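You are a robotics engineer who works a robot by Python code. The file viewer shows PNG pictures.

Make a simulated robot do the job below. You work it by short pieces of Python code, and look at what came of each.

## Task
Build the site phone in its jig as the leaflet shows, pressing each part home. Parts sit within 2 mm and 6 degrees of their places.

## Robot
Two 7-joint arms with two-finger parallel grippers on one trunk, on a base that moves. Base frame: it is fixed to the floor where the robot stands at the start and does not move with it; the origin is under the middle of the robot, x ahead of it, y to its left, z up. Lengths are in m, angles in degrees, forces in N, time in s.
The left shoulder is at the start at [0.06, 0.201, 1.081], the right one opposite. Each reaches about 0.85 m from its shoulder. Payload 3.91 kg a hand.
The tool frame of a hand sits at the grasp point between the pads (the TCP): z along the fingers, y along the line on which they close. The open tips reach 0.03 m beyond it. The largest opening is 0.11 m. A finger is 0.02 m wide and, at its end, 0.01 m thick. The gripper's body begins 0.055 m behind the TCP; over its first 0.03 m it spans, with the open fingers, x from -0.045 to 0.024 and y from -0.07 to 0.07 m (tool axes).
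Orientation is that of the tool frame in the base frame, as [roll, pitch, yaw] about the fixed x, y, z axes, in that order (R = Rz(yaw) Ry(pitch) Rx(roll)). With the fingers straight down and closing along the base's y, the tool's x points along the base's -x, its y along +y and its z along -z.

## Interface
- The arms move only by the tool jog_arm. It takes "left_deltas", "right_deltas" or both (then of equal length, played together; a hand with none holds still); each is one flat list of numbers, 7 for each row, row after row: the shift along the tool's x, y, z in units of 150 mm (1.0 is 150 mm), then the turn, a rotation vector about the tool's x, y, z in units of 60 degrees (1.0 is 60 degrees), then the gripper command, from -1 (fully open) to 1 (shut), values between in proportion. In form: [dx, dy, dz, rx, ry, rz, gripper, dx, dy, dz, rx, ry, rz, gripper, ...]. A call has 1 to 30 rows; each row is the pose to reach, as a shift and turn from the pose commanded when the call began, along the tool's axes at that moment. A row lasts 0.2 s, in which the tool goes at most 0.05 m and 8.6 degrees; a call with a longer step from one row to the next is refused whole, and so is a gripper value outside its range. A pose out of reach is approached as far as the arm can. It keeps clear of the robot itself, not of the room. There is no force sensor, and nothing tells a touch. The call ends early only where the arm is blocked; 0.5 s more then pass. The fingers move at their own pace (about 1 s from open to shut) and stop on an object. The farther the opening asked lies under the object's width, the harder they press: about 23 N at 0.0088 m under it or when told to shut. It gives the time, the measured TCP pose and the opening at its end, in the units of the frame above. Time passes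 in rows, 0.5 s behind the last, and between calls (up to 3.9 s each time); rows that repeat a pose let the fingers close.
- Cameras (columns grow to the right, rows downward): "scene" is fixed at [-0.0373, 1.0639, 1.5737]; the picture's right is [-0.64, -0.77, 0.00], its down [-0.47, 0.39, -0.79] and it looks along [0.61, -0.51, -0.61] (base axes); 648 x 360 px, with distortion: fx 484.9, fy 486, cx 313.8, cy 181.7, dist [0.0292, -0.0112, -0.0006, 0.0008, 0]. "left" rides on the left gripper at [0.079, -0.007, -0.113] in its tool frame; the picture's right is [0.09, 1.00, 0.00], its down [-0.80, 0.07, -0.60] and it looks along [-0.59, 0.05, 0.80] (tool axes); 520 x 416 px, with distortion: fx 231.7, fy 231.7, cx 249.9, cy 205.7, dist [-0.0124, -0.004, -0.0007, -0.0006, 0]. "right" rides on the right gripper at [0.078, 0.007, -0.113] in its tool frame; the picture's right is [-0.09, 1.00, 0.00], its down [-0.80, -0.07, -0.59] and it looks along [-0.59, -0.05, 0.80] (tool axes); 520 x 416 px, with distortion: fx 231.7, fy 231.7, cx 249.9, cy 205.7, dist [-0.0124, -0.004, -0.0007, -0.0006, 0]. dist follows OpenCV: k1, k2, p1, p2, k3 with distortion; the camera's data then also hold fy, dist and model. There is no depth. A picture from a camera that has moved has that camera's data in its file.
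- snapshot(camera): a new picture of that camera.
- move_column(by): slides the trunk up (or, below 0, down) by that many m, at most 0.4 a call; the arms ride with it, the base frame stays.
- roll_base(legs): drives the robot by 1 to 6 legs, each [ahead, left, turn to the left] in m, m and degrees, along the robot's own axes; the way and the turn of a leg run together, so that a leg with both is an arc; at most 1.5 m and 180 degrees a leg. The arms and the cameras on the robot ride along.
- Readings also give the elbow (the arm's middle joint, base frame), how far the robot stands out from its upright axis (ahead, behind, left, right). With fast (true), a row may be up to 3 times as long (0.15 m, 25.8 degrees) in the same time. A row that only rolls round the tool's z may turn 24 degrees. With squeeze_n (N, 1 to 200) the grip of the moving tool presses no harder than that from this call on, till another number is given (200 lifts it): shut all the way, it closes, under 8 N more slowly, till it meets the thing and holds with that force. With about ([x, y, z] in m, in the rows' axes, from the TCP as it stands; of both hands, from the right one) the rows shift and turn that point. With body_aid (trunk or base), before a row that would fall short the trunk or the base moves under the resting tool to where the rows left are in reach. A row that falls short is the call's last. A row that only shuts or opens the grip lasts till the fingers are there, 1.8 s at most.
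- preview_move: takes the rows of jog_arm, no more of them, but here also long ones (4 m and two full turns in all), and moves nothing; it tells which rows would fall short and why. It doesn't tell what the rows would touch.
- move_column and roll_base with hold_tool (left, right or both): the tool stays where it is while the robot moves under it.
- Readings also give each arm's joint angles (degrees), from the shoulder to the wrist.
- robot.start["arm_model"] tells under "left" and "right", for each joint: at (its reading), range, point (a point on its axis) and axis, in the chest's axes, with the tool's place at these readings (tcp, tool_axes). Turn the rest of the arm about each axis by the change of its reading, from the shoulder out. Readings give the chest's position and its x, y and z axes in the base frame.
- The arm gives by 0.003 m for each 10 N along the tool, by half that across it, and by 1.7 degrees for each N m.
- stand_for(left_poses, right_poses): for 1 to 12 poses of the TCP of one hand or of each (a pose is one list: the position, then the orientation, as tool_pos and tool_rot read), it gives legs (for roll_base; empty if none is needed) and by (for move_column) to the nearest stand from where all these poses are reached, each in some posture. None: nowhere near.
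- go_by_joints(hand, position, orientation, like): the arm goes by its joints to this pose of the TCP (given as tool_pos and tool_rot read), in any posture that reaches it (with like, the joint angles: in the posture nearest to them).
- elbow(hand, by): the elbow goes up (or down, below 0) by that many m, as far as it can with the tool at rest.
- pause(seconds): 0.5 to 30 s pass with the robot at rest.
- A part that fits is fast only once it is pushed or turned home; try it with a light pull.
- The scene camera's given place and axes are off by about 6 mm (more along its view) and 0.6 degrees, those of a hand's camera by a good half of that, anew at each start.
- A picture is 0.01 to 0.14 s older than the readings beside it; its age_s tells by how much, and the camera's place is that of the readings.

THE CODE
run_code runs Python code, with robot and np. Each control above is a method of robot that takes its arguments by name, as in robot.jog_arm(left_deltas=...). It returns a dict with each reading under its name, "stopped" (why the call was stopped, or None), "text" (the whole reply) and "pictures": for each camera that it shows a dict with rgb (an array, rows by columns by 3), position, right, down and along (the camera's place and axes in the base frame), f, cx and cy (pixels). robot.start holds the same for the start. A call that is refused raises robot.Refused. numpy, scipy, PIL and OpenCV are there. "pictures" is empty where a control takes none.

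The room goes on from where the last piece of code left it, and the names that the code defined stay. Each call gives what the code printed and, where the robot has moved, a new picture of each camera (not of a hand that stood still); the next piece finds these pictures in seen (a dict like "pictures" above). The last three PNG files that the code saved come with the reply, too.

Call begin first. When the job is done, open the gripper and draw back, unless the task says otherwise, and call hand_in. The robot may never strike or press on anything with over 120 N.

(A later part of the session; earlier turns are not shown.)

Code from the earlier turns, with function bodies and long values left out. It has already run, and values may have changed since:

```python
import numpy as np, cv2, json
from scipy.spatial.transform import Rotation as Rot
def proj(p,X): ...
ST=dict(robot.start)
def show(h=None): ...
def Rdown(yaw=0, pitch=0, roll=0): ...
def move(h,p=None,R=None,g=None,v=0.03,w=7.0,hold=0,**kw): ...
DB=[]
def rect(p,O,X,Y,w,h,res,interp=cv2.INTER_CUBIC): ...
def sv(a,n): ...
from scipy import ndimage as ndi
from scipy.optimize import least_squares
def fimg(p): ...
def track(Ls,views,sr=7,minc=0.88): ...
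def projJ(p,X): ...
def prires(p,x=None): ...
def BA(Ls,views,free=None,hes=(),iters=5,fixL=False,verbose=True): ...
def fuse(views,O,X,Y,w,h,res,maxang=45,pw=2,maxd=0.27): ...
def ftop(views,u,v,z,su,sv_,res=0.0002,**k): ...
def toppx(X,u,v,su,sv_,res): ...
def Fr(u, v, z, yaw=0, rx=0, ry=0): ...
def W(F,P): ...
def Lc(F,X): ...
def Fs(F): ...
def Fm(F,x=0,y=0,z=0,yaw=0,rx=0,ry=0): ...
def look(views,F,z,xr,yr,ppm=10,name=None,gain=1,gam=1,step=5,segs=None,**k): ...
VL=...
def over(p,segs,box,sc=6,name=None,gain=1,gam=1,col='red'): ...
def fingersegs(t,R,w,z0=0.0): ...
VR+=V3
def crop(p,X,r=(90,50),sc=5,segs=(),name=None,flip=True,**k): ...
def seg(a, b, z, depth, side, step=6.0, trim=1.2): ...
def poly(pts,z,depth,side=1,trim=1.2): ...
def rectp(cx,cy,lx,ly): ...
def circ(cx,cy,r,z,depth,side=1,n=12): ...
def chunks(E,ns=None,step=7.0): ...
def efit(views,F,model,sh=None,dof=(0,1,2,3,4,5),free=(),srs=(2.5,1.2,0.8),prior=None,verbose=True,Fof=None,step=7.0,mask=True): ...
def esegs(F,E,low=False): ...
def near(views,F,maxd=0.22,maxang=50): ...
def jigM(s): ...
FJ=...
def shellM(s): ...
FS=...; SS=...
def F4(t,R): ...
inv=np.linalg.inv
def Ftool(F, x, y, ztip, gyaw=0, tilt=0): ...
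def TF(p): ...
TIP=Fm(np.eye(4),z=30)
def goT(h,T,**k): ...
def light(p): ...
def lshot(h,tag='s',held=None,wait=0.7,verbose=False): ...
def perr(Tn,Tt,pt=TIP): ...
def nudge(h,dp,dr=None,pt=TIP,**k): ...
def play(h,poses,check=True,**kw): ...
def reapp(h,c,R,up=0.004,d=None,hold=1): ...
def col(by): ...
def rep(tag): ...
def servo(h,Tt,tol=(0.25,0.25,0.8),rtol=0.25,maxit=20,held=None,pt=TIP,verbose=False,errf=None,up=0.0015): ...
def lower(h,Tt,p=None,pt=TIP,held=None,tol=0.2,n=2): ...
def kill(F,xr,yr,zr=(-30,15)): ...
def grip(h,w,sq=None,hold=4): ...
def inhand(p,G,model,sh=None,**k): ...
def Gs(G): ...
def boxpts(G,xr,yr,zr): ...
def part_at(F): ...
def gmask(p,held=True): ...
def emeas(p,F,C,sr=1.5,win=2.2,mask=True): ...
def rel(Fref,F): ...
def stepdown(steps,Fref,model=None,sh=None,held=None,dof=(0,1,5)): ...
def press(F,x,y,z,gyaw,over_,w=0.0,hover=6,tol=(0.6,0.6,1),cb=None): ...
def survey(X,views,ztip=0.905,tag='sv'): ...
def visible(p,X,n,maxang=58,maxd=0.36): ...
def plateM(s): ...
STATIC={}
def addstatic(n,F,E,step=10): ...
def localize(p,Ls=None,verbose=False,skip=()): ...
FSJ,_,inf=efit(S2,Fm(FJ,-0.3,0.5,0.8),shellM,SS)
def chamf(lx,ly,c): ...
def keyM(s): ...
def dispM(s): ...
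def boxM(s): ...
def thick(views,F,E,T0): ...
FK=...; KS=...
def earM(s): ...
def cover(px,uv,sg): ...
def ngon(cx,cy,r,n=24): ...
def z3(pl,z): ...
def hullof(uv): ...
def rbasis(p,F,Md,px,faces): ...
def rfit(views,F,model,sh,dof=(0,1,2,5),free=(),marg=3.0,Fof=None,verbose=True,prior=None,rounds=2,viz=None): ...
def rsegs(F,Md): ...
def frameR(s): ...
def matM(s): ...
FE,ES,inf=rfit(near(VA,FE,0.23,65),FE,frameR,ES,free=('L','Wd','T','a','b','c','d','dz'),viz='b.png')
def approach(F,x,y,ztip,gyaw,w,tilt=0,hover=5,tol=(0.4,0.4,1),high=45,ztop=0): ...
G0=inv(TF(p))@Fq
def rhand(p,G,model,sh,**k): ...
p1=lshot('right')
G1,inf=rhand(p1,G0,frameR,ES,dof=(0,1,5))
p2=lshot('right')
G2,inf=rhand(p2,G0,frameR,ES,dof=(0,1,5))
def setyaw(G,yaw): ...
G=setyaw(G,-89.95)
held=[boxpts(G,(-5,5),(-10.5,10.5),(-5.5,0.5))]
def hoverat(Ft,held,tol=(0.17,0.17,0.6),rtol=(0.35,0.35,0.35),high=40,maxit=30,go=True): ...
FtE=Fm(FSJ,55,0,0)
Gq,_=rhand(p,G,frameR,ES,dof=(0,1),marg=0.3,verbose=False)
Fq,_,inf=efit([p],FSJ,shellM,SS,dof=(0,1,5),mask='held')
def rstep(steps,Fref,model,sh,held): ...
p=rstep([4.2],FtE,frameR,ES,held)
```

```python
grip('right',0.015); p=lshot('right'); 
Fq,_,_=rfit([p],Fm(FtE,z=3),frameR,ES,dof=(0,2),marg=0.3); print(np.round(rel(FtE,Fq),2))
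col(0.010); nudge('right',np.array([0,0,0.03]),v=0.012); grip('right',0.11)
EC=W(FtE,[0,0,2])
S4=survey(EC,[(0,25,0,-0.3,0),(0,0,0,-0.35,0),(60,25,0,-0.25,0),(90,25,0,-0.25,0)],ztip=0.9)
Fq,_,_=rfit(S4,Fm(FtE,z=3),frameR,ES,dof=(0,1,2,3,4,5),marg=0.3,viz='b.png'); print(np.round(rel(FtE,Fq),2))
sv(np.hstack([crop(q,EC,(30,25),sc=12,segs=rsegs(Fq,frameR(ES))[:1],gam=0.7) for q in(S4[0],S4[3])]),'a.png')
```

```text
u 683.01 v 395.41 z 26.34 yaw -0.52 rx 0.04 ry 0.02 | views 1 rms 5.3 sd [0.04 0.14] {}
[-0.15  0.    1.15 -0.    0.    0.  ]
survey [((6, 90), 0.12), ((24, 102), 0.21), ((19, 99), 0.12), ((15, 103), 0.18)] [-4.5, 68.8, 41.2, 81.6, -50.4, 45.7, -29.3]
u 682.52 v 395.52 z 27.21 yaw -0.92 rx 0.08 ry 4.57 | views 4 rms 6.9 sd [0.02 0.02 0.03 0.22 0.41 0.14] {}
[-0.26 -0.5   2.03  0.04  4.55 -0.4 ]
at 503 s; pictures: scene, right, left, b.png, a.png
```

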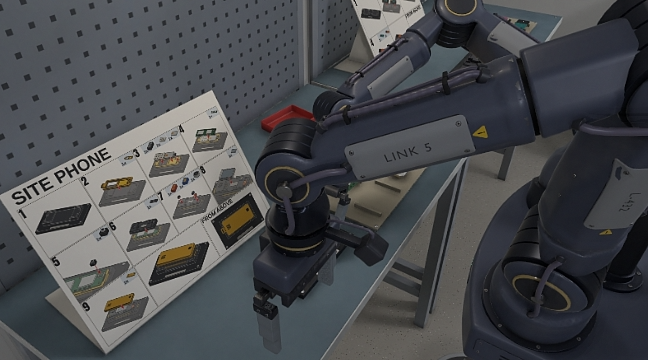

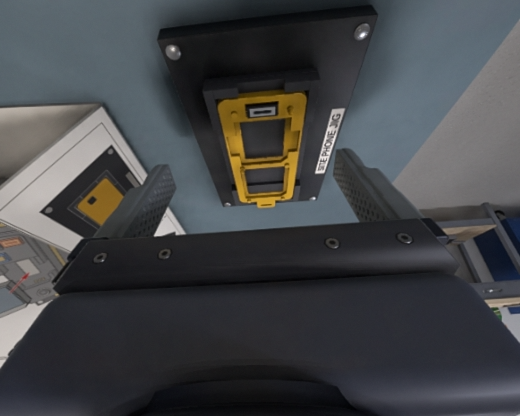

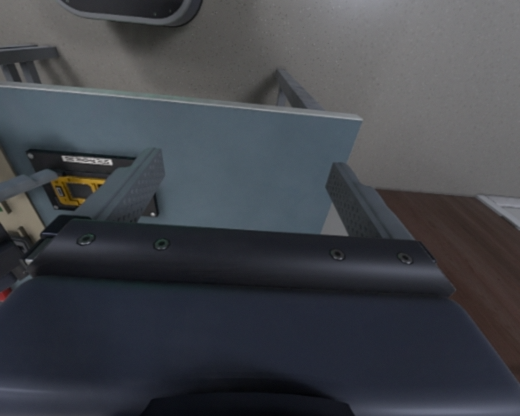

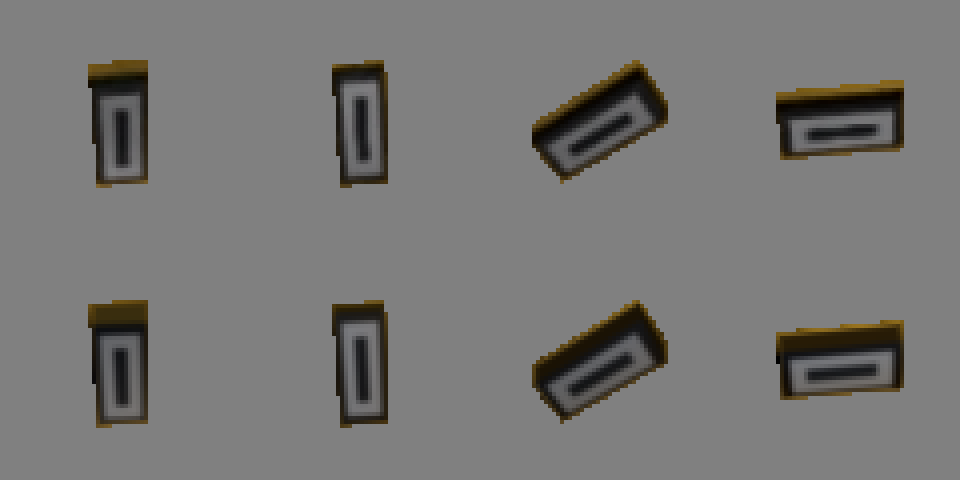

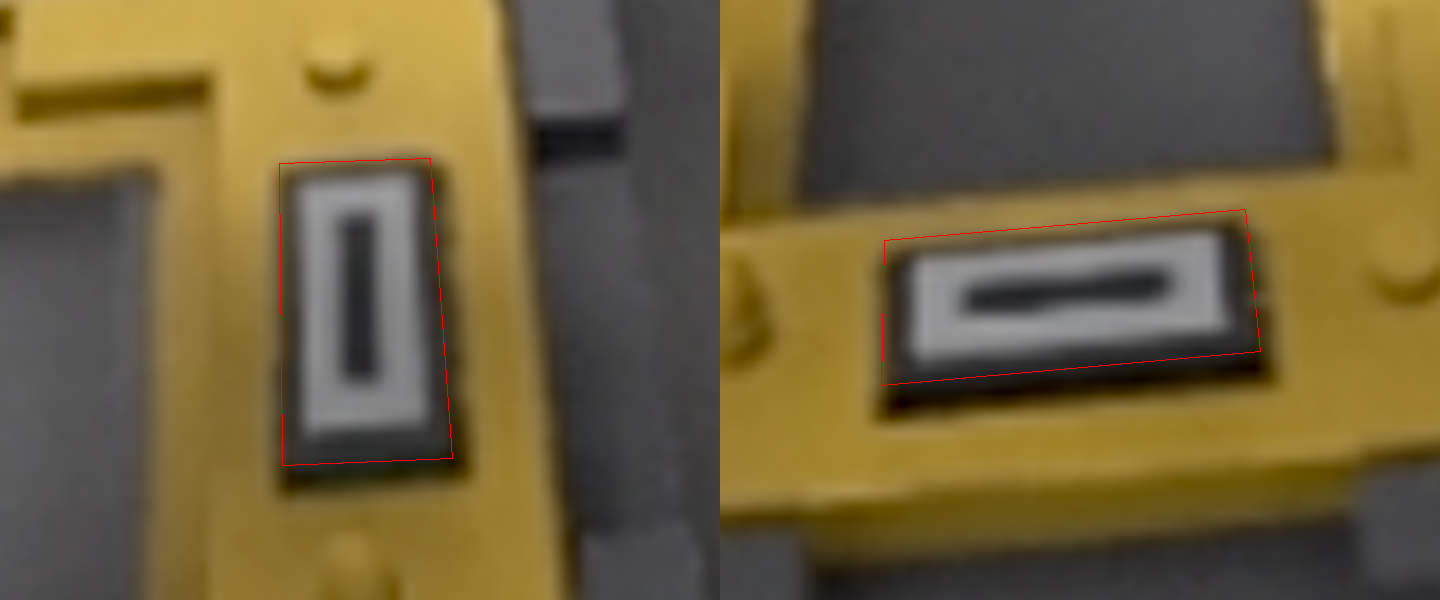

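```python
def reshell(views,model=None,sh=None,dof=(0,1,5)):
    global FSJ
    for q in views: localize(q,skip=('shell','pcb','mid'))
    F,_,inf=efit(views,FSJ,model or shellM,sh or SS,dof=dof,srs=(1.5,0.8),verbose=False); print('shell in jig',np.round(rel(FJ,F),2),'n',inf['n'],'med %.2f'%inf['med'])
    FSJ=F; addstatic('shell',FSJ,(model or shellM)(sh or SS)); return F
def shellM2(s,drop=()):
    E=shellM(s); grp=dict(key=range(7,11),disp=range(11,17),ear=range(17,21)); out=[i for g in drop for i in grp[g]]
    return [e for i,e in enumerate(E) if i not in out]
SM=lambda s:shellM2(s,('ear',))
reshell(S4,SM); FtE=Fm(FSJ,55,0,0)
Fq,_,_=rfit(S4,Fm(FtE,z=1.8),frameR,dict(ES,T=2.0),dof=(0,1,2,5),marg=0.3); print(np.round(rel(FtE,Fq),2))
nudge('right',np.array([0,0,0.02]))
p=press(FtE,0,0,1.3,-90,[0.5,2,4,6.5,4])
```

```text
shell in jig [-0.38  0.24  0.75  0.04  0.02 -0.18] n 258 med 0.15
u 682.43 v 395.47 z 27.18 yaw -0.83 rx 0.04 ry 0.02 | views 4 rms 4.1 sd [0.02 0.02 0.03 0.14] {}
[-0.31 -0.2   1.99  0.    0.   -0.15]
servo True its 1 n (25, 100) med 0.11 first [-2.69  3.6   2.6   0.25  0.13  0.26] last [ 0.2   0.34 -0.63  0.25  0.13  0.27]
 aim 0.5 under: tip [-0.01  0.19  1.69] force ~3 N n (25, 100) tilt [ 0.22 -0.08  0.25]
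 aim 2.0 under: tip [-0.02  0.18  1.68] force ~8 N n (23, 99) tilt [ 0.21 -0.23  0.29]
 aim 4.0 under: tip [-0.02  0.18  1.64] force ~14 N n (24, 100) tilt [ 0.24 -0.24  0.29]
 aim 6.5 under: tip [-0.03  0.18  1.6 ] force ~23 N n (24, 100) tilt [ 0.26 -0.24  0.29]
 aim 4.0 under: tip [-0.03  0.18  1.63] force ~14 N n (24, 100) tilt [ 0.26 -0.23  0.29]
at 520 s; pictures: scene, right, left
```

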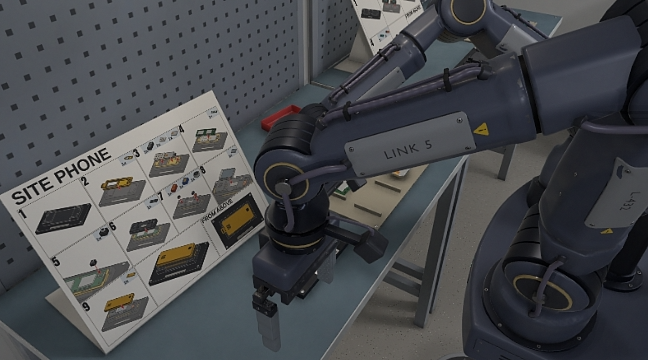

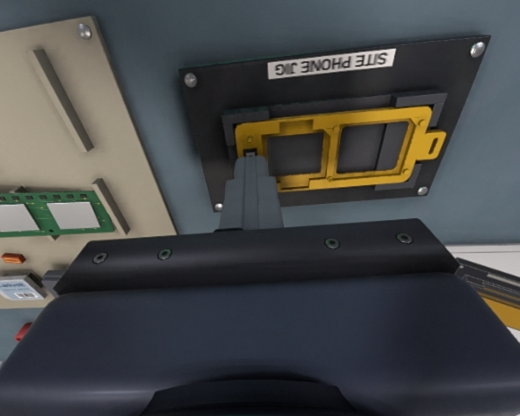

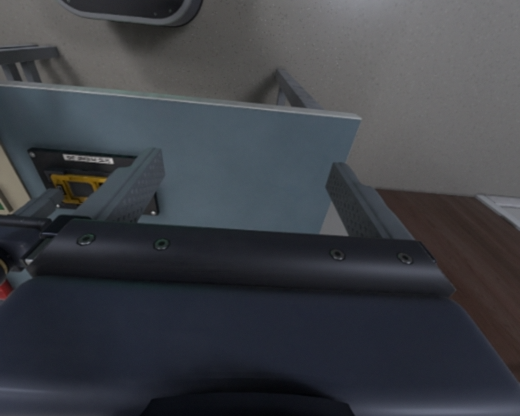

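```python
nudge('right',np.array([0,0,0.03]),v=0.012); grip('right',0.11)
S4b=survey(EC,[(0,25,0,-0.3,0),(0,0,0,-0.35,0),(60,25,0,-0.25,0),(90,25,0,-0.25,0)],ztip=0.9)
reshell(S4b,SM); FtE=Fm(FSJ,55,0,0)
Fq,_,_=rfit(S4b,Fm(FtE,z=1.8),frameR,dict(ES,T=2.0),dof=(0,1,2,5),marg=0.3); print(np.round(rel(FtE,Fq),2))
sv(np.hstack([crop(q,EC,(30,25),sc=12,segs=rsegs(Fq,frameR(ES))[:1],gam=0.7) for q in(S4b[0],S4b[3])]),'a.png')
```

```text
survey [((7, 85), 0.11), ((24, 92), 0.14), ((19, 93), 0.1), ((18, 99), 0.14)] [-3.8, 70.0, 42.5, 81.3, -52.1, 46.1, -28.8]
shell in jig [-0.39  0.21  0.75  0.04  0.02 -0.2 ] n 254 med 0.13
u 682.24 v 395.26 z 27.10 yaw -0.74 rx 0.04 ry 0.02 | views 4 rms 4.4 sd [0.02 0.02 0.03 0.14] {}
[-0.09 -0.33  1.91  0.    0.   -0.05]
at 533 s; pictures: scene, right, a.png
```

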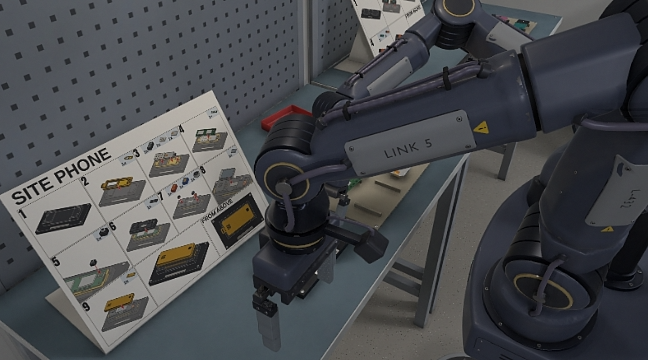

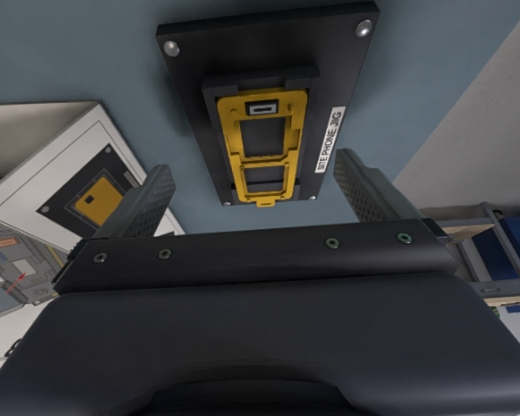

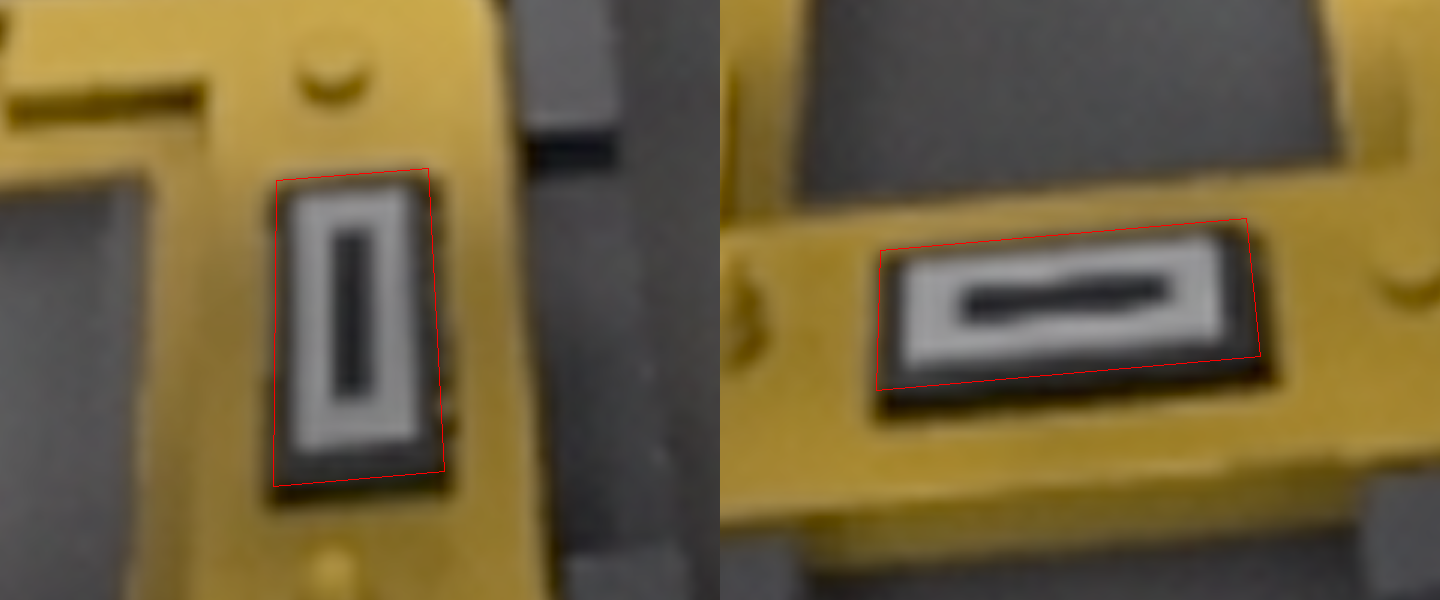

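```python
FEp=Fq
p,Tg,ok=approach(FEp,0,0,-1.95,-90,0.015,hover=3,tol=(0.5,0.25,1),high=20)
p=lower('right',Tg,p,tol=0.25)
print(grip('right',0.0,6)); pa=lshot('right')
def chk(p):
    localize(p,skip=('shell',)); G_=None
    Fs_,_,inf=efit([p],FSJ,SM,SS,dof=(0,2,4),srs=(2.5,1.2),verbose=False)
    Fe,_,_=rfit([p],FEp,frameR,dict(ES,T=2.0),dof=(0,2),marg=0.3,verbose=False)
    print('tip',np.round(Lc(FtE,(TF(p)@TIP)[:3,3]),2),'ear',np.round(rel(FtE,Fe)[:3],2),'shell end',np.round(rel(FtE,Fm(Fs_,55))[[0,2,4]],2),'w',p['w'])
chk(pa)
col(0.0017); pb=lshot('right'); chk(pb)
sv(np.hstack([crop(q,W(FtE,[-20,0,0]),(70,45),sc=6,segs=esegs(FSJ,SM(SS)),gam=0.7) for q in(pa,pb)]),'a.png')
```

```text
servo True its 1 n (26, 100) med 0.10 first [-2.64  3.93  1.74  0.29 -0.05  0.23] last [-0.46  0.85  0.7  -0.36 -0.01  0.21]
servo True its 5 n (24, 100) med 0.12 first [-0.18  0.87  1.05 -0.33  0.07  0.2 ] last [ 0.29 -0.05  0.16 -0.02  0.09 -0.1 ]
lowered: err [-0.05  0.73  0.23] [ 0.01  0.1  -0.09] n (24, 93)
0.0083
tip [-0.02 -0.57  0.01] ear [-0.15 -0.33  2.24] shell end [-0.35 -1.8   0.63] w 0.0083
tip [ 0.58 -0.69  1.54] ear [ 0.51 -0.33  2.98] shell end [-0.07 -1.83  0.58] w 0.0083
at 555 s; pictures: scene, right, left, a.png
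```

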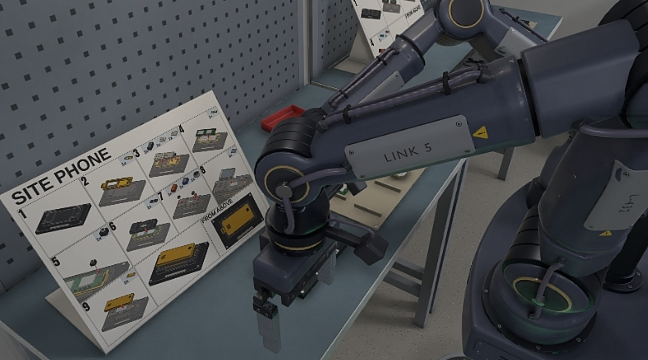

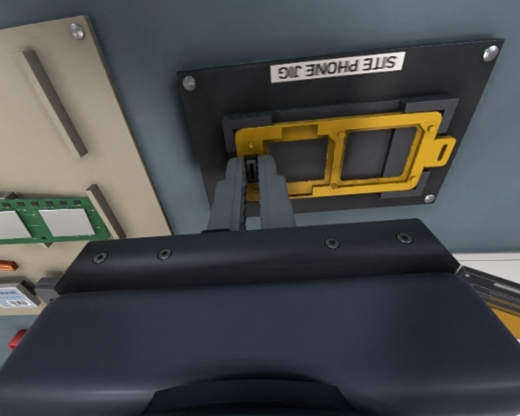

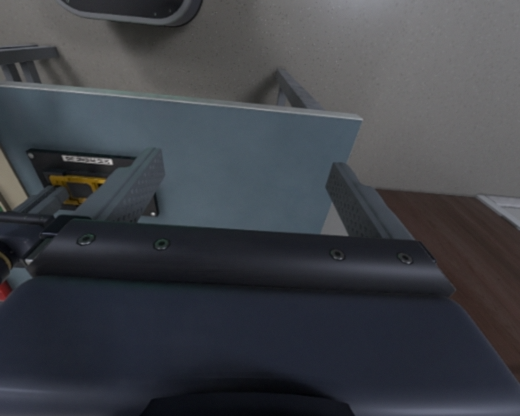

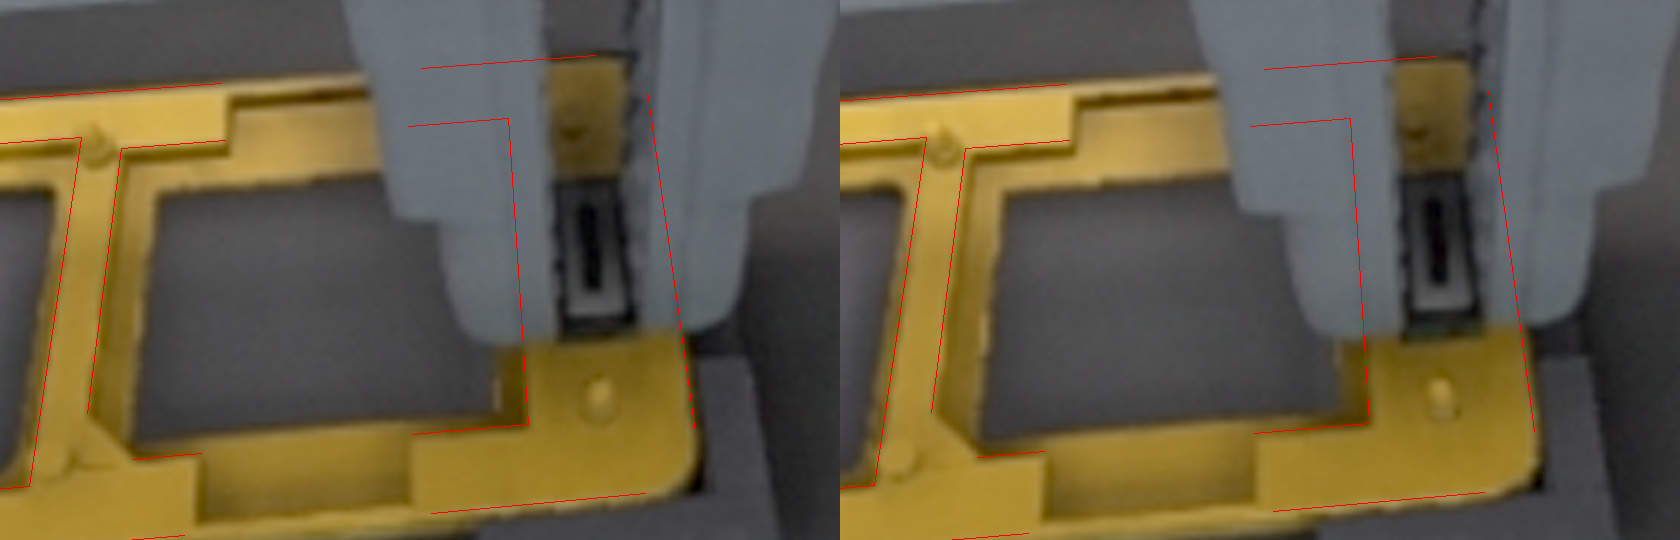

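```python
col(-0.0015); grip('right',0.015); col(0.008)
def winM(s):
    z=-s['hz']
    return poly(rectp(s['x1'],0,s['l1'],s['w1']),z,1.6,-1,trim=3)+poly(rectp(s['x2'],0,s['l2'],s['w2']),z,1.6,-1,trim=3)
_,WS,inf=efit(near(VR+VL,FS,0.22,40),FS,winM,dict(hz=3.5,x1=-31,l1=44.5,w1=36.5,x2=23,l2=40,w2=32),dof=(5,),free=('hz','x1','l1','w1','x2','l2','w2'),srs=(1.5,0.8))
p=press(FtE,0,0,1.6,-90,[1,4,7,10,12.5,15,7])
```

```text
u 635.45 v 217.49 z 21.30 yaw -3.16 rx -0.02 ry -0.02 | n 303 med 0.18 sd [0.02] {'hz': '3.54+-0.04', 'x1': '-31.03+-0.02', 'l1': '45.17+-0.05', 'w1': '36.97+-0.04', 'x2': '22.92+-0.02', 'l2': '39.64+-0.04', 'w2': '31.96+-0.03'}
servo True its 3 n (27, 96) med 0.19 first [-2.12  4.4   2.52  0.02  0.19 -0.03] last [-0.   -0.06 -0.77  0.02  0.19 -0.02]
 aim 1.0 under: tip [-0.65 -0.09  1.74] force ~4 N n (25, 97) tilt [ 0.02 -0.12 -0.01]
 aim 4.0 under: tip [-0.73 -0.04  1.63] force ~13 N n (24, 96) tilt [ 0.08 -0.12  0.  ]
 aim 7.0 under: tip [-0.78 -0.03  1.63] force ~23 N n (23, 96) tilt [ 0.03 -0.29  0.01]
 aim 10.0 under: tip [-0.79 -0.01  1.55] force ~33 N n (24, 92) tilt [ 0.02 -0.32  0.01]
 aim 12.5 under: tip [-0.79  0.    1.48] force ~41 N n (26, 93) tilt [-0.12 -0.31  0.01]
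 aim 15.0 under: tip [-0.79 -0.01  1.45] force ~49 N n (26, 93) tilt [-0.12 -0.38  0.02]
 aim 7.0 under: tip [-0.8   0.03  1.57] force ~23 N n (25, 97) tilt [-0.11 -0.21 -0.01]
at 576 s; pictures: scene, right, left
```

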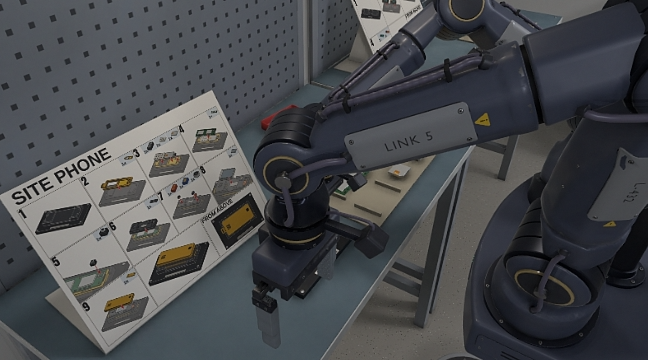

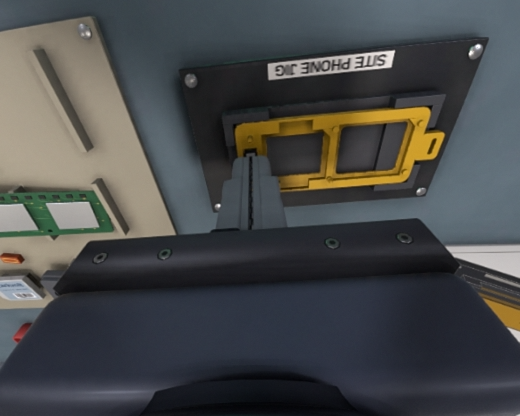

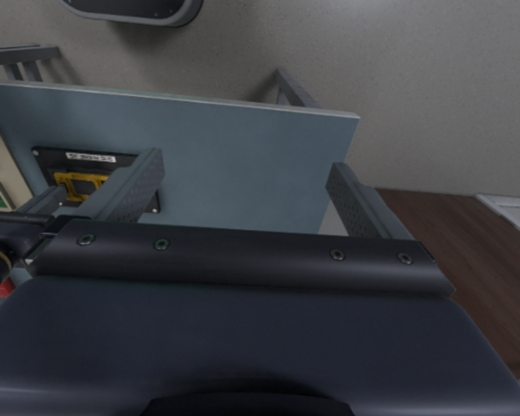

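```python
print(ST['right_grip_width'])
grip('right',0.015); p=lshot('right'); reshell([p],SM); FtE=Fm(FSJ,55,0,0)
FEp,_,_=rfit([p],Fm(FtE,z=1.95),frameR,dict(ES,T=2.0),dof=(0,1,5),marg=0.3); print(np.round(rel(FtE,FEp),2))
Tg=Ftool(FEp,0,0,-1.9,-90); Th=F4(Tg[:3,3]+[0,0,0.005],Tg[:3,:3]); goT('right',Th,v=0.008)
p,ok=servo('right',Th,tol=(0.5,0.25,1)); p=lower('right',Tg,p,tol=0.25)
print(grip('right',0.0,6)); pa=lshot('right')
def chk(p):
    localize(p,skip=('shell',))
    Fs_,_,inf=efit([p],FSJ,SM,SS,dof=(0,1,5),srs=(2.5,1.2),verbose=False)
    Fe,_,_=rfit([p],FEp,frameR,dict(ES,T=2.0),dof=(0,1),marg=0.3,verbose=False)
    print('tip',np.round(Lc(FtE,(TF(p)@TIP)[:3,3]),2),'ear',np.round(rel(FtE,Fe)[:2],2),'shell end',np.round(rel(FtE,Fm(Fs_,55))[[0,1,5]],2),'w',p['w'])
chk(pa); col(0.002); pb=lshot('right'); chk(pb)
sv(np.hstack([crop(q,W(FtE,[-20,0,0]),(70,45),sc=6,segs=esegs(FSJ,SM(SS)),gam=0.7) for q in(pa,pb)]),'a.png')
```

```text
0.0003
shell in jig [-0.44 -0.23  0.75  0.04  0.02 -0.13] n 62 med 0.11
u 682.49 v 395.46 z 27.14 yaw -0.55 rx 0.04 ry 0.02 | views 1 rms 4.5 sd [0.04 0.07 0.45] {}
[-0.24  0.3   1.95  0.    0.    0.08]
servo True its 1 n (23, 101) med 0.11 first [-2.85  3.67  2.68  0.12  0.07  0.14] last [ 0.16 -0.1  -0.32  0.13  0.05  0.13]
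lowered: err [ 0.56 -0.46 -0.07] [0.13 0.07 0.13] n (24, 96)
0.0084
tip [-0.23 -0.12  0.04] ear [-0.3  0.1] shell end [0.03 0.13 0.1 ] w 0.0084
tip [-0.28  0.03  1.64] ear [-0.27  1.04] shell end [-0.14  0.73  0.31] w 0.0084
at 587 s; pictures: scene, right, a.png
```

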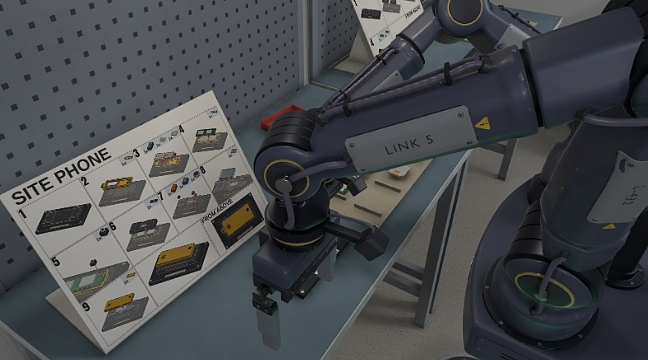

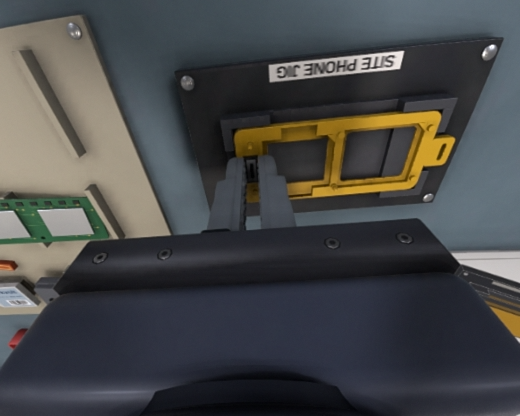

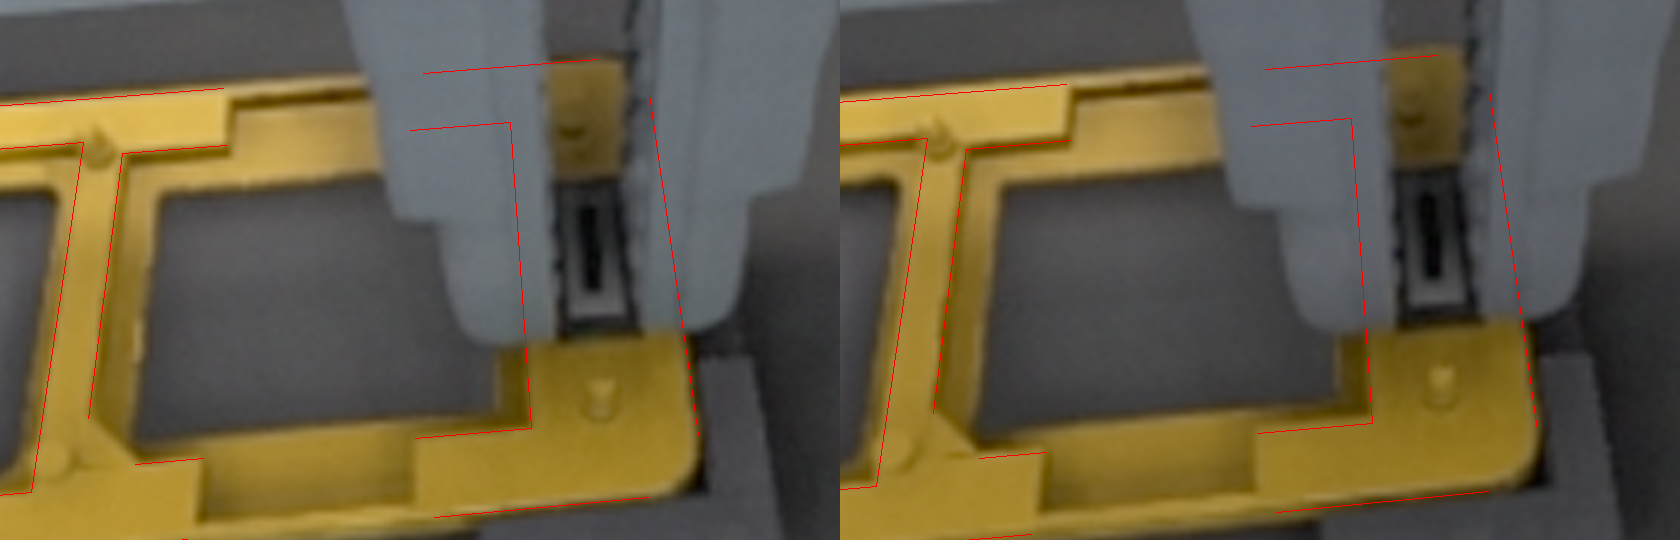

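```python
def chk2(p):
    localize(p,skip=('shell',))
    Fs_,_,inf=efit([p],FSJ,SM,SS,dof=(0,1,2,4,5),srs=(3.5,2,1),verbose=False)
    print('tip',np.round(Lc(FtE,(TF(p)@TIP)[:3,3]),2),'shell end',np.round(rel(FtE,Fm(Fs_,55)),2),'w',p['w'],inf['n'],round(inf['med'],2))
chk2(pa); chk2(pb); col(0.0013); pc=lshot('right'); chk2(pc)
col(-0.003); pd=lshot('right'); chk2(pd)
sv(np.hstack([crop(q,W(FtE,[-20,0,0]),(70,45),sc=6,segs=esegs(FSJ,SM(SS)),gam=0.7) for q in(pc,pd)]),'a.png')
```

```text
tip [-0.23 -0.12  0.05] shell end [ 0.05  0.01  0.32  0.   -0.15  0.04] w 0.0084 59 0.11
tip [-0.28  0.03  1.64] shell end [ 0.05  0.02  2.02  0.   -0.89  0.05] w 0.0084 58 0.11
tip [-0.31  0.09  2.8 ] shell end [-0.03  0.11  2.89  0.   -1.31  0.05] w 0.0084 60 0.11
tip [-0.28 -0.24  0.42] shell end [-0.08 -0.01  0.29  0.   -0.14  0.04] w 0.0084 60 0.13
at 590 s; pictures: scene, a.png
```

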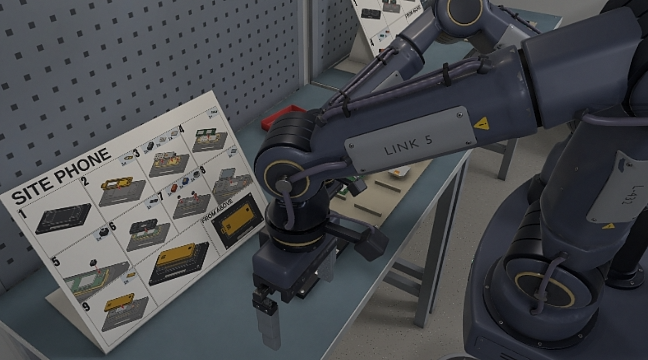

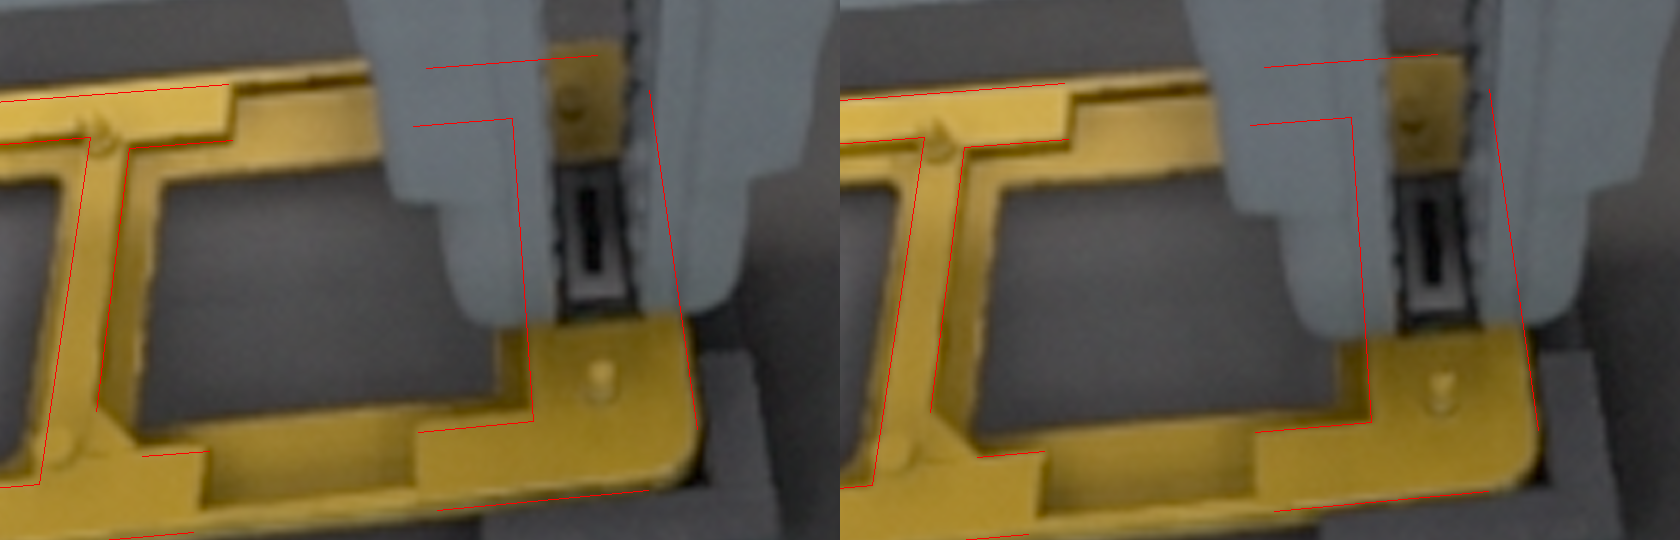

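```python
grip('right',0.015); col(0.010); move('right',g=0.0,squeeze_n=20,hold=2)
p=lshot('right'); reshell([p],SM)
nudge('right',np.array([0,0,0.015]))
p=press(FSJ,-3,0,-0.4,0,[1,6,11,15,17,8])
grip('right',0.068); p=lshot('right'); reshell([p],SM)
Th=Ftool(FSJ,0,0,4); goT('right',Th,v=0.008); p,ok=servo('right',Th,tol=(0.3,0.8,1),rtol=0.35)
p=lower('right',Ftool(FSJ,0,0,-5.3),p,tol=0.4)
print(grip('right',0.0,10)); p=lshot('right'); reshell([p],SM); G=inv(TF(p))@FSJ
st=STATIC.pop('shell')
p=stepdown([-1.4,1.6],FJ,SM,SS,None)
grip('right',0.068); col(0.012); p=lshot('right'); reshell([p],SM)
```

```text
shell in jig [-0.49 -0.15  0.75  0.04  0.02  0.01] n 60 med 0.12
servo True its 1 n (24, 54) med 0.13 first [-2.8   2.7   2.03 -0.06 -0.1   0.41] last [-0.57  0.24  0.74 -0.   -0.2  -0.11]
 aim 1.0 under: tip [-2.83  0.2  -0.32] force ~4 N n (21, 53) tilt [-0.17  0.03 -0.09]
 aim 6.0 under: tip [-2.87  0.27 -0.46] force ~20 N n (21, 53) tilt [-0.27  0.03 -0.12]
 aim 11.0 under: tip [-2.96  0.38 -0.64] force ~36 N n (21, 53) tilt [-0.14 -0.06 -0.1 ]
 aim 15.0 under: tip [-3.01  0.5  -0.78] force ~49 N n (21, 53) tilt [ 0.08 -0.11 -0.06]
 aim 17.0 under: tip [-3.01  0.55 -0.78] force ~55 N n (22, 53) tilt [ 0.35 -0.18  0.  ]
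 aim 8.0 under: tip [-3.02  0.53 -0.62] force ~26 N n (22, 53) tilt [ 0.22 -0.04  0.04]
shell in jig [-0.25 -0.05  0.75  0.04  0.02 -0.09] n 63 med 0.13
servo True its 1 n (12, 60) med 0.14 first [-2.8   1.63  2.61  0.03  0.02  0.36] last [ 0.25 -0.05  0.2   0.11 -0.02 -0.14]
lowered: err [0.05 0.09 0.11] [ 0.11 -0.04 -0.14] n (10, 54)
0.0557
shell in jig [-0.38 -0.31  0.75  0.04  0.02 -0.1 ] n 40 med 0.23
down -1.4 [-0.35 -0.17  1.77 -0.02 -0.05 -0.1 ] n (13, 17) w 0.0557  slip [ 0.   -0.01 -0.  ] med 0.24 n 39
down 0.2 [-0.35 -0.49  0.68  0.02  0.07 -0.1 ] n (12, 17) w 0.0557  slip [ 0.01  0.03 -0.03] med 0.24 n 41
shell in jig [-0.32 -0.49  0.75  0.04  0.02 -0.18] n 55 med 0.15
at 629 s; pictures: scene, right, left
```

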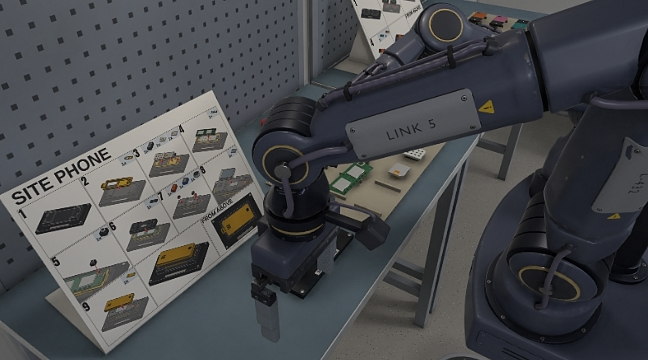

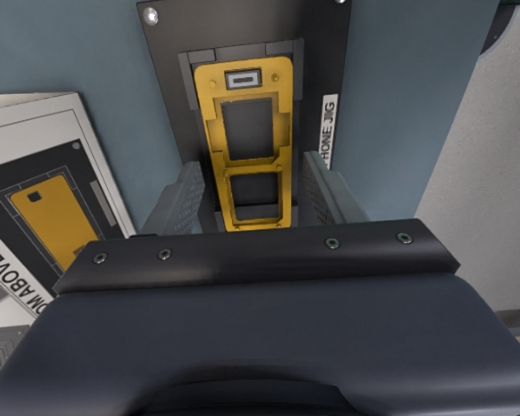

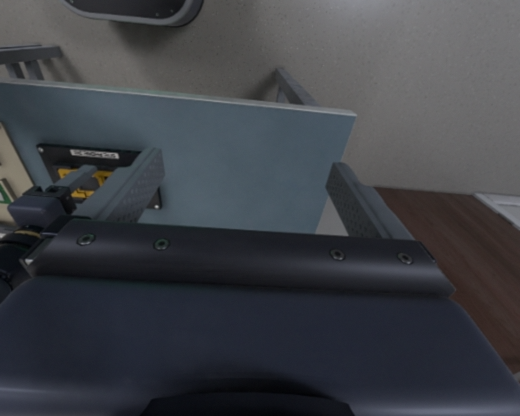

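```python
nudge('right',np.array([0,0,0.05]),v=0.02)
move('right',[0.66,0.25,0.97],Rdown(30,0),v=0.025)
KS['T']=5.3
p,Tg,ok=approach(FK,0,0,-3.3,180,0.052)
p=lower('right',Tg,p)
Fq,_,inf=efit([p],FK,keyM,KS,dof=(0,1,5)); G0=inv(TF(p))@Fq; print(Gs(G0))
print(kill(FK,(-30,30),(-26,26))); STATIC.pop('key')
print(grip('right',0.0,12)); p1=lshot('right'); G1,inf=inhand(p1,G0,keyM,KS,dof=(0,1,5)); print(Gs(G1))
col(0.008); nudge('right',np.array([0,0,0.035]),v=0.012); p=lshot('right'); G,inf=inhand(p,G0,keyM,KS,dof=(0,1,5)); print(Gs(G),p['w'])
Gq,inf=inhand(p,G0,keyM,KS); print(Gs(Gq))
sv(np.hstack([crop(q,(TF(q)@G)[:3,3],(55,50),sc=7,segs=esegs(TF(q)@G,keyM(KS),True),gam=0.8) for q in(p1,p)]),'a.png')
```

```text
servo True its 1 n (29, 102) med 0.07 first [ 0.54  0.56  2.68  0.   -0.02  0.21] last [-0.21  0.32  0.55  0.   -0.01  0.22]
servo True its 3 n (28, 101) med 0.07 first [ 0.55 -0.42 -0.42  0.02  0.02  0.21] last [ 0.04  0.1  -0.7   0.01  0.02  0.21]
lowered: err [0.29 0.23 0.05] [-0.02 -0.03 -0.27] n (25, 97)
u 630.20 v 20.15 z 21.66 yaw 89.51 rx 0.08 ry -0.12 | n 68 med 0.07 sd [0.01 0.01 0.05] {}
in tool: [-0.3   0.23 26.65] rot [  -0.02    0.03 -179.71]
15
0.0414
u 630.22 v 20.05 z 21.56 yaw 90.07 rx 0.07 ry 0.05 | n 61 med 0.12 sd [0.02 0.02 0.07] {}
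in tool: [-0.87  0.16 26.65] rot [ -0.02   0.03 179.74]
u 630.56 v 20.30 z 64.38 yaw 90.08 rx 0.08 ry 0.07 | n 60 med 0.13 sd [0.02 0.02 0.07] {}
in tool: [-0.88  0.15 26.65] rot [ -0.02   0.03 179.71] 0.0414
u 630.01 v 20.35 z 65.39 yaw 89.78 rx -1.66 ry 0.13 | n 60 med 0.07 sd [0.1  0.02 0.19 0.19 0.17 0.07] {}
in tool: [-0.33  0.2  25.64] rot [  -1.75   -0.03 -179.98]
at 651 s; pictures: scene, right, a.png
```

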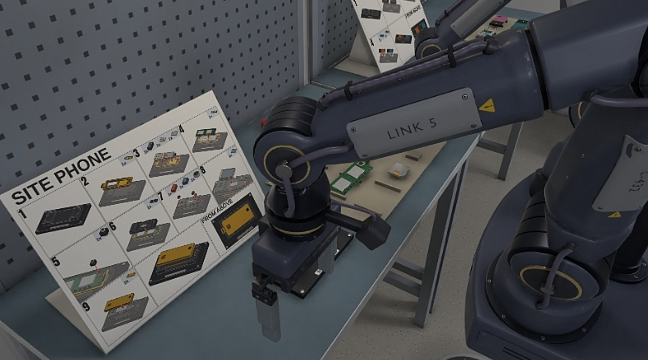

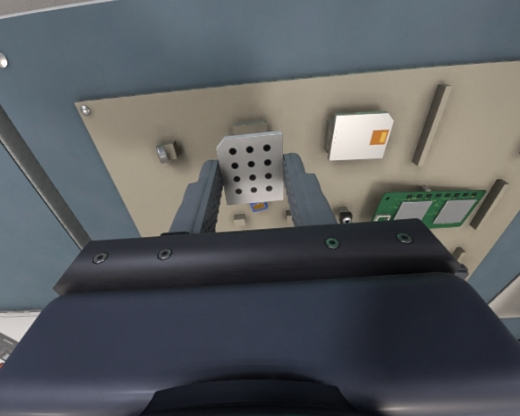

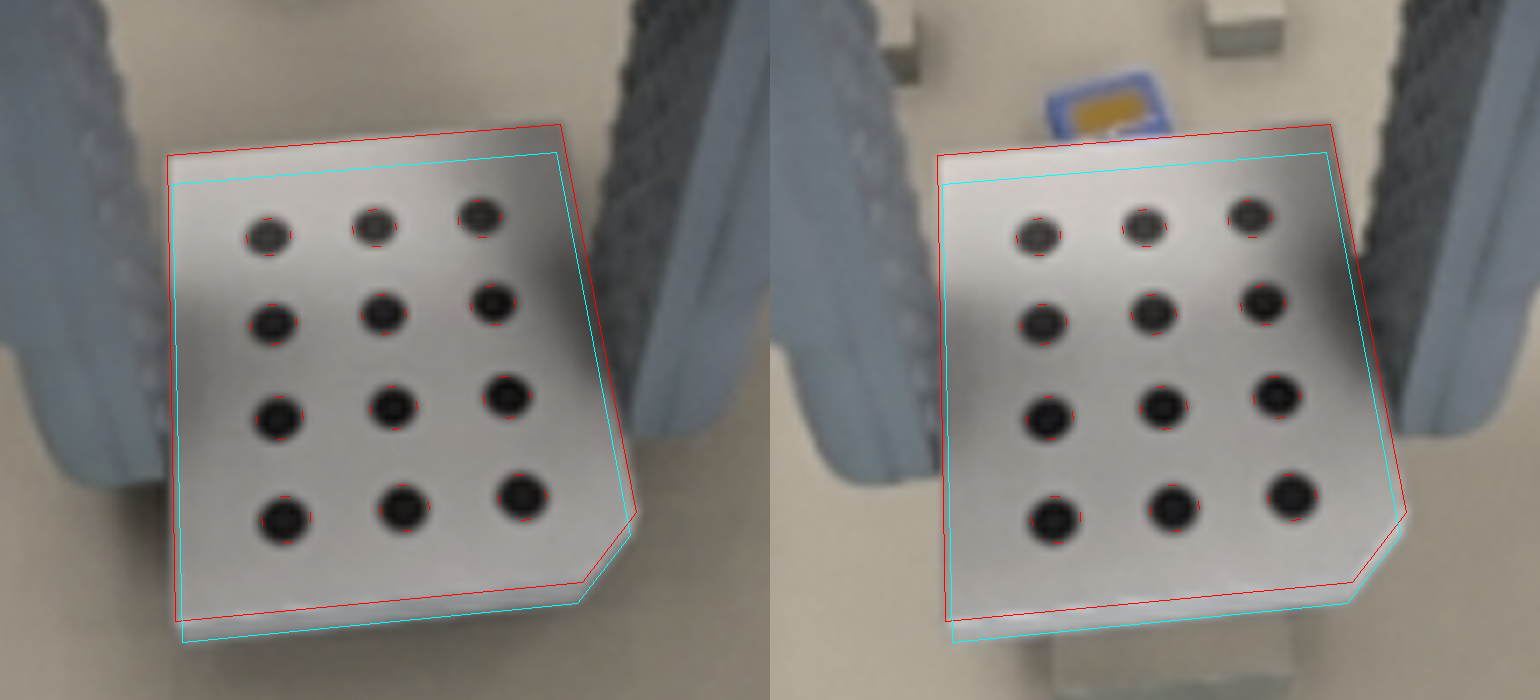

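```python
pre=DB[p1['id']-1]
for q in(pre,p1,p):
    Gq,inf=inhand(q,G0,keyM,KS,verbose=False); print(q['id'],q['w'],Gs(Gq),round(inf['med'],3),'world',np.round(rel(FK,TF(q)@Gq),2))
    Rm=lambda s:dict(prisms=[(chamf(s['L'],s['Wd'],s['c']),0,s['T'])],marks=[(ngon(s['ox']+(i-1.5)*s['px'],(j-1)*s['py'],s['r'],12),s['dz']) for i in range(4) for j in range(3)])
    F=TF(q)@Gq; dots=np.array([[KS['ox']+(i-1.5)*KS['px'],(j-1)*KS['py'],KS['dz']] for i in range(4) for j in range(3)]); uv=[]
    g=fimg(q).mean(2)
    for d_ in dots:
        O=W(F,d_+[-4.5,4.5,0]); im=rect(dict(q,rgb=g),O,F[:3,0],-F[:3,1],0.0091,0.0091,0.0001); yy,xx=np.mgrid[:im.shape[0],:im.shape[1]]; rr=np.hypot(xx-45,yy-45); ring=(rr>36)&(rr<44)
        co=np.linalg.lstsq(np.c_[np.ones(ring.sum()),xx[ring],yy[ring]],im[ring],rcond=None)[0]; dk=1-im/(co[0]+co[1]*xx+co[2]*yy); w=np.clip(dk-0.12,0,0.4)*(rr<38)
        cy,cx=ndi.center_of_mass(w); uv.append(proj(q,O+F[:3,0]*cx*1e-4-F[:3,1]*cy*1e-4))
    f=least_squares(lambda x:(proj(q,W(Fm(F,x[0],x[1],x[2],yaw=x[5],rx=x[3],ry=x[4]),dots))-uv).ravel(),np.zeros(6)); x=f.x
    Gd=inv(TF(q))@Fm(F,x[0],x[1],x[2],yaw=x[5],rx=x[3],ry=x[4]); print('   dots',Gs(Gd),'rms %.3f'%f.fun.std())
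```

```text
311 0.0517 in tool: [-0.35  0.23 26.72] rot [  -0.37   -0.09 -179.64] 0.07 world [ 0.06 -0.01 -0.07 -0.36  0.12 -0.09]
   dots in tool: [-0.16  0.25 26.39] rot [  -0.24   -0.24 -179.66] rms 0.015
312 0.0414 in tool: [-0.44  0.18 25.85] rot [ -1.73   0.09 179.99] 0.066 world [-0.38 -0.09  0.7  -1.73  0.11  0.3 ]
   dots in tool: [-0.18  0.21 25.38] rot [  -1.87   -0.19 -179.93] rms 0.018
313 0.0414 in tool: [-0.33  0.2  25.64] rot [  -1.75   -0.03 -179.98] 0.071 world [-0.08  0.25 43.73 -1.74  0.25  0.25]
   dots in tool: [-0.19  0.2  25.4 ] rot [  -1.87   -0.19 -179.94] rms 0.017
at 651 s; pictures: none, as the robot has not moved
```

```python
def mkG(x,y,z,rx,ry,rz): return F4(np.array([x,y,z])/1000,Rot.from_euler('xyz',[rx,ry,rz],degrees=True).as_matrix()@np.diag([1.,-1,-1]))
G=mkG(-0.33,0.19,25.66,-1.68,0.05,-179.99)
held=[boxpts(G,(-25.5,25.5),(-21.5,21.5),(-5.6,0.5))]
move('right',[0.66,0.25,0.96],Rdown(-40,0),v=0.025)
FtK=Fm(FSJ,-31,0,0)
p,ok=hoverat(Fm(FtK,z=7.8),held,rtol=(0.3,0.3,0.2))
reshell([p],SM); FtK=Fm(FSJ,-31,0,0)
print(np.round(rel(FtK,TF(p)@G),2)); Gq,_=inhand(p,G,keyM,KS,verbose=False); print(Gs(Gq)); show('right')
crop(p,FtK[:3,3],(75,70),sc=7,segs=esegs(TF(p)@G,keyM(dict(KS,dots=0)),True)+[(s_,'lime') for s_ in esegs(FSJ,shellM(SS))],name='a.png',gam=0.8);
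```

```text
servo True its 2 n (8, 25) med 0.20 first [-2.77  0.52  1.59 -0.05  0.19  0.14] last [ 0.82  0.29  0.01 -0.06  0.17  0.16]
servo True its 6 n (8, 23) med 0.20 first [-0.55 -1.26 -0.18 -0.03  0.21  0.17] last [ 0.13  0.03 -0.19  0.07  0.13 -0.1 ]
shell in jig [-0.61 -0.5   0.75  0.04  0.02  0.1 ] n 17 med 0.11
[ 0.28 -0.11  7.93  0.18 -0.09 -0.17]
in tool: [-0.32  0.19 25.57] rot [  -1.84    0.08 -179.93]
right T [0.6814 0.4809 0.9093] rpyT [178.1   0.   89.5] w 0.0414 q [-44.0, 79.0, -2.6, 55.2, -15.5, 59.3, 142.6] cmd-meas mm [-0.4  0.4  1. ]
at 670 s; pictures: scene, right, a.png
```

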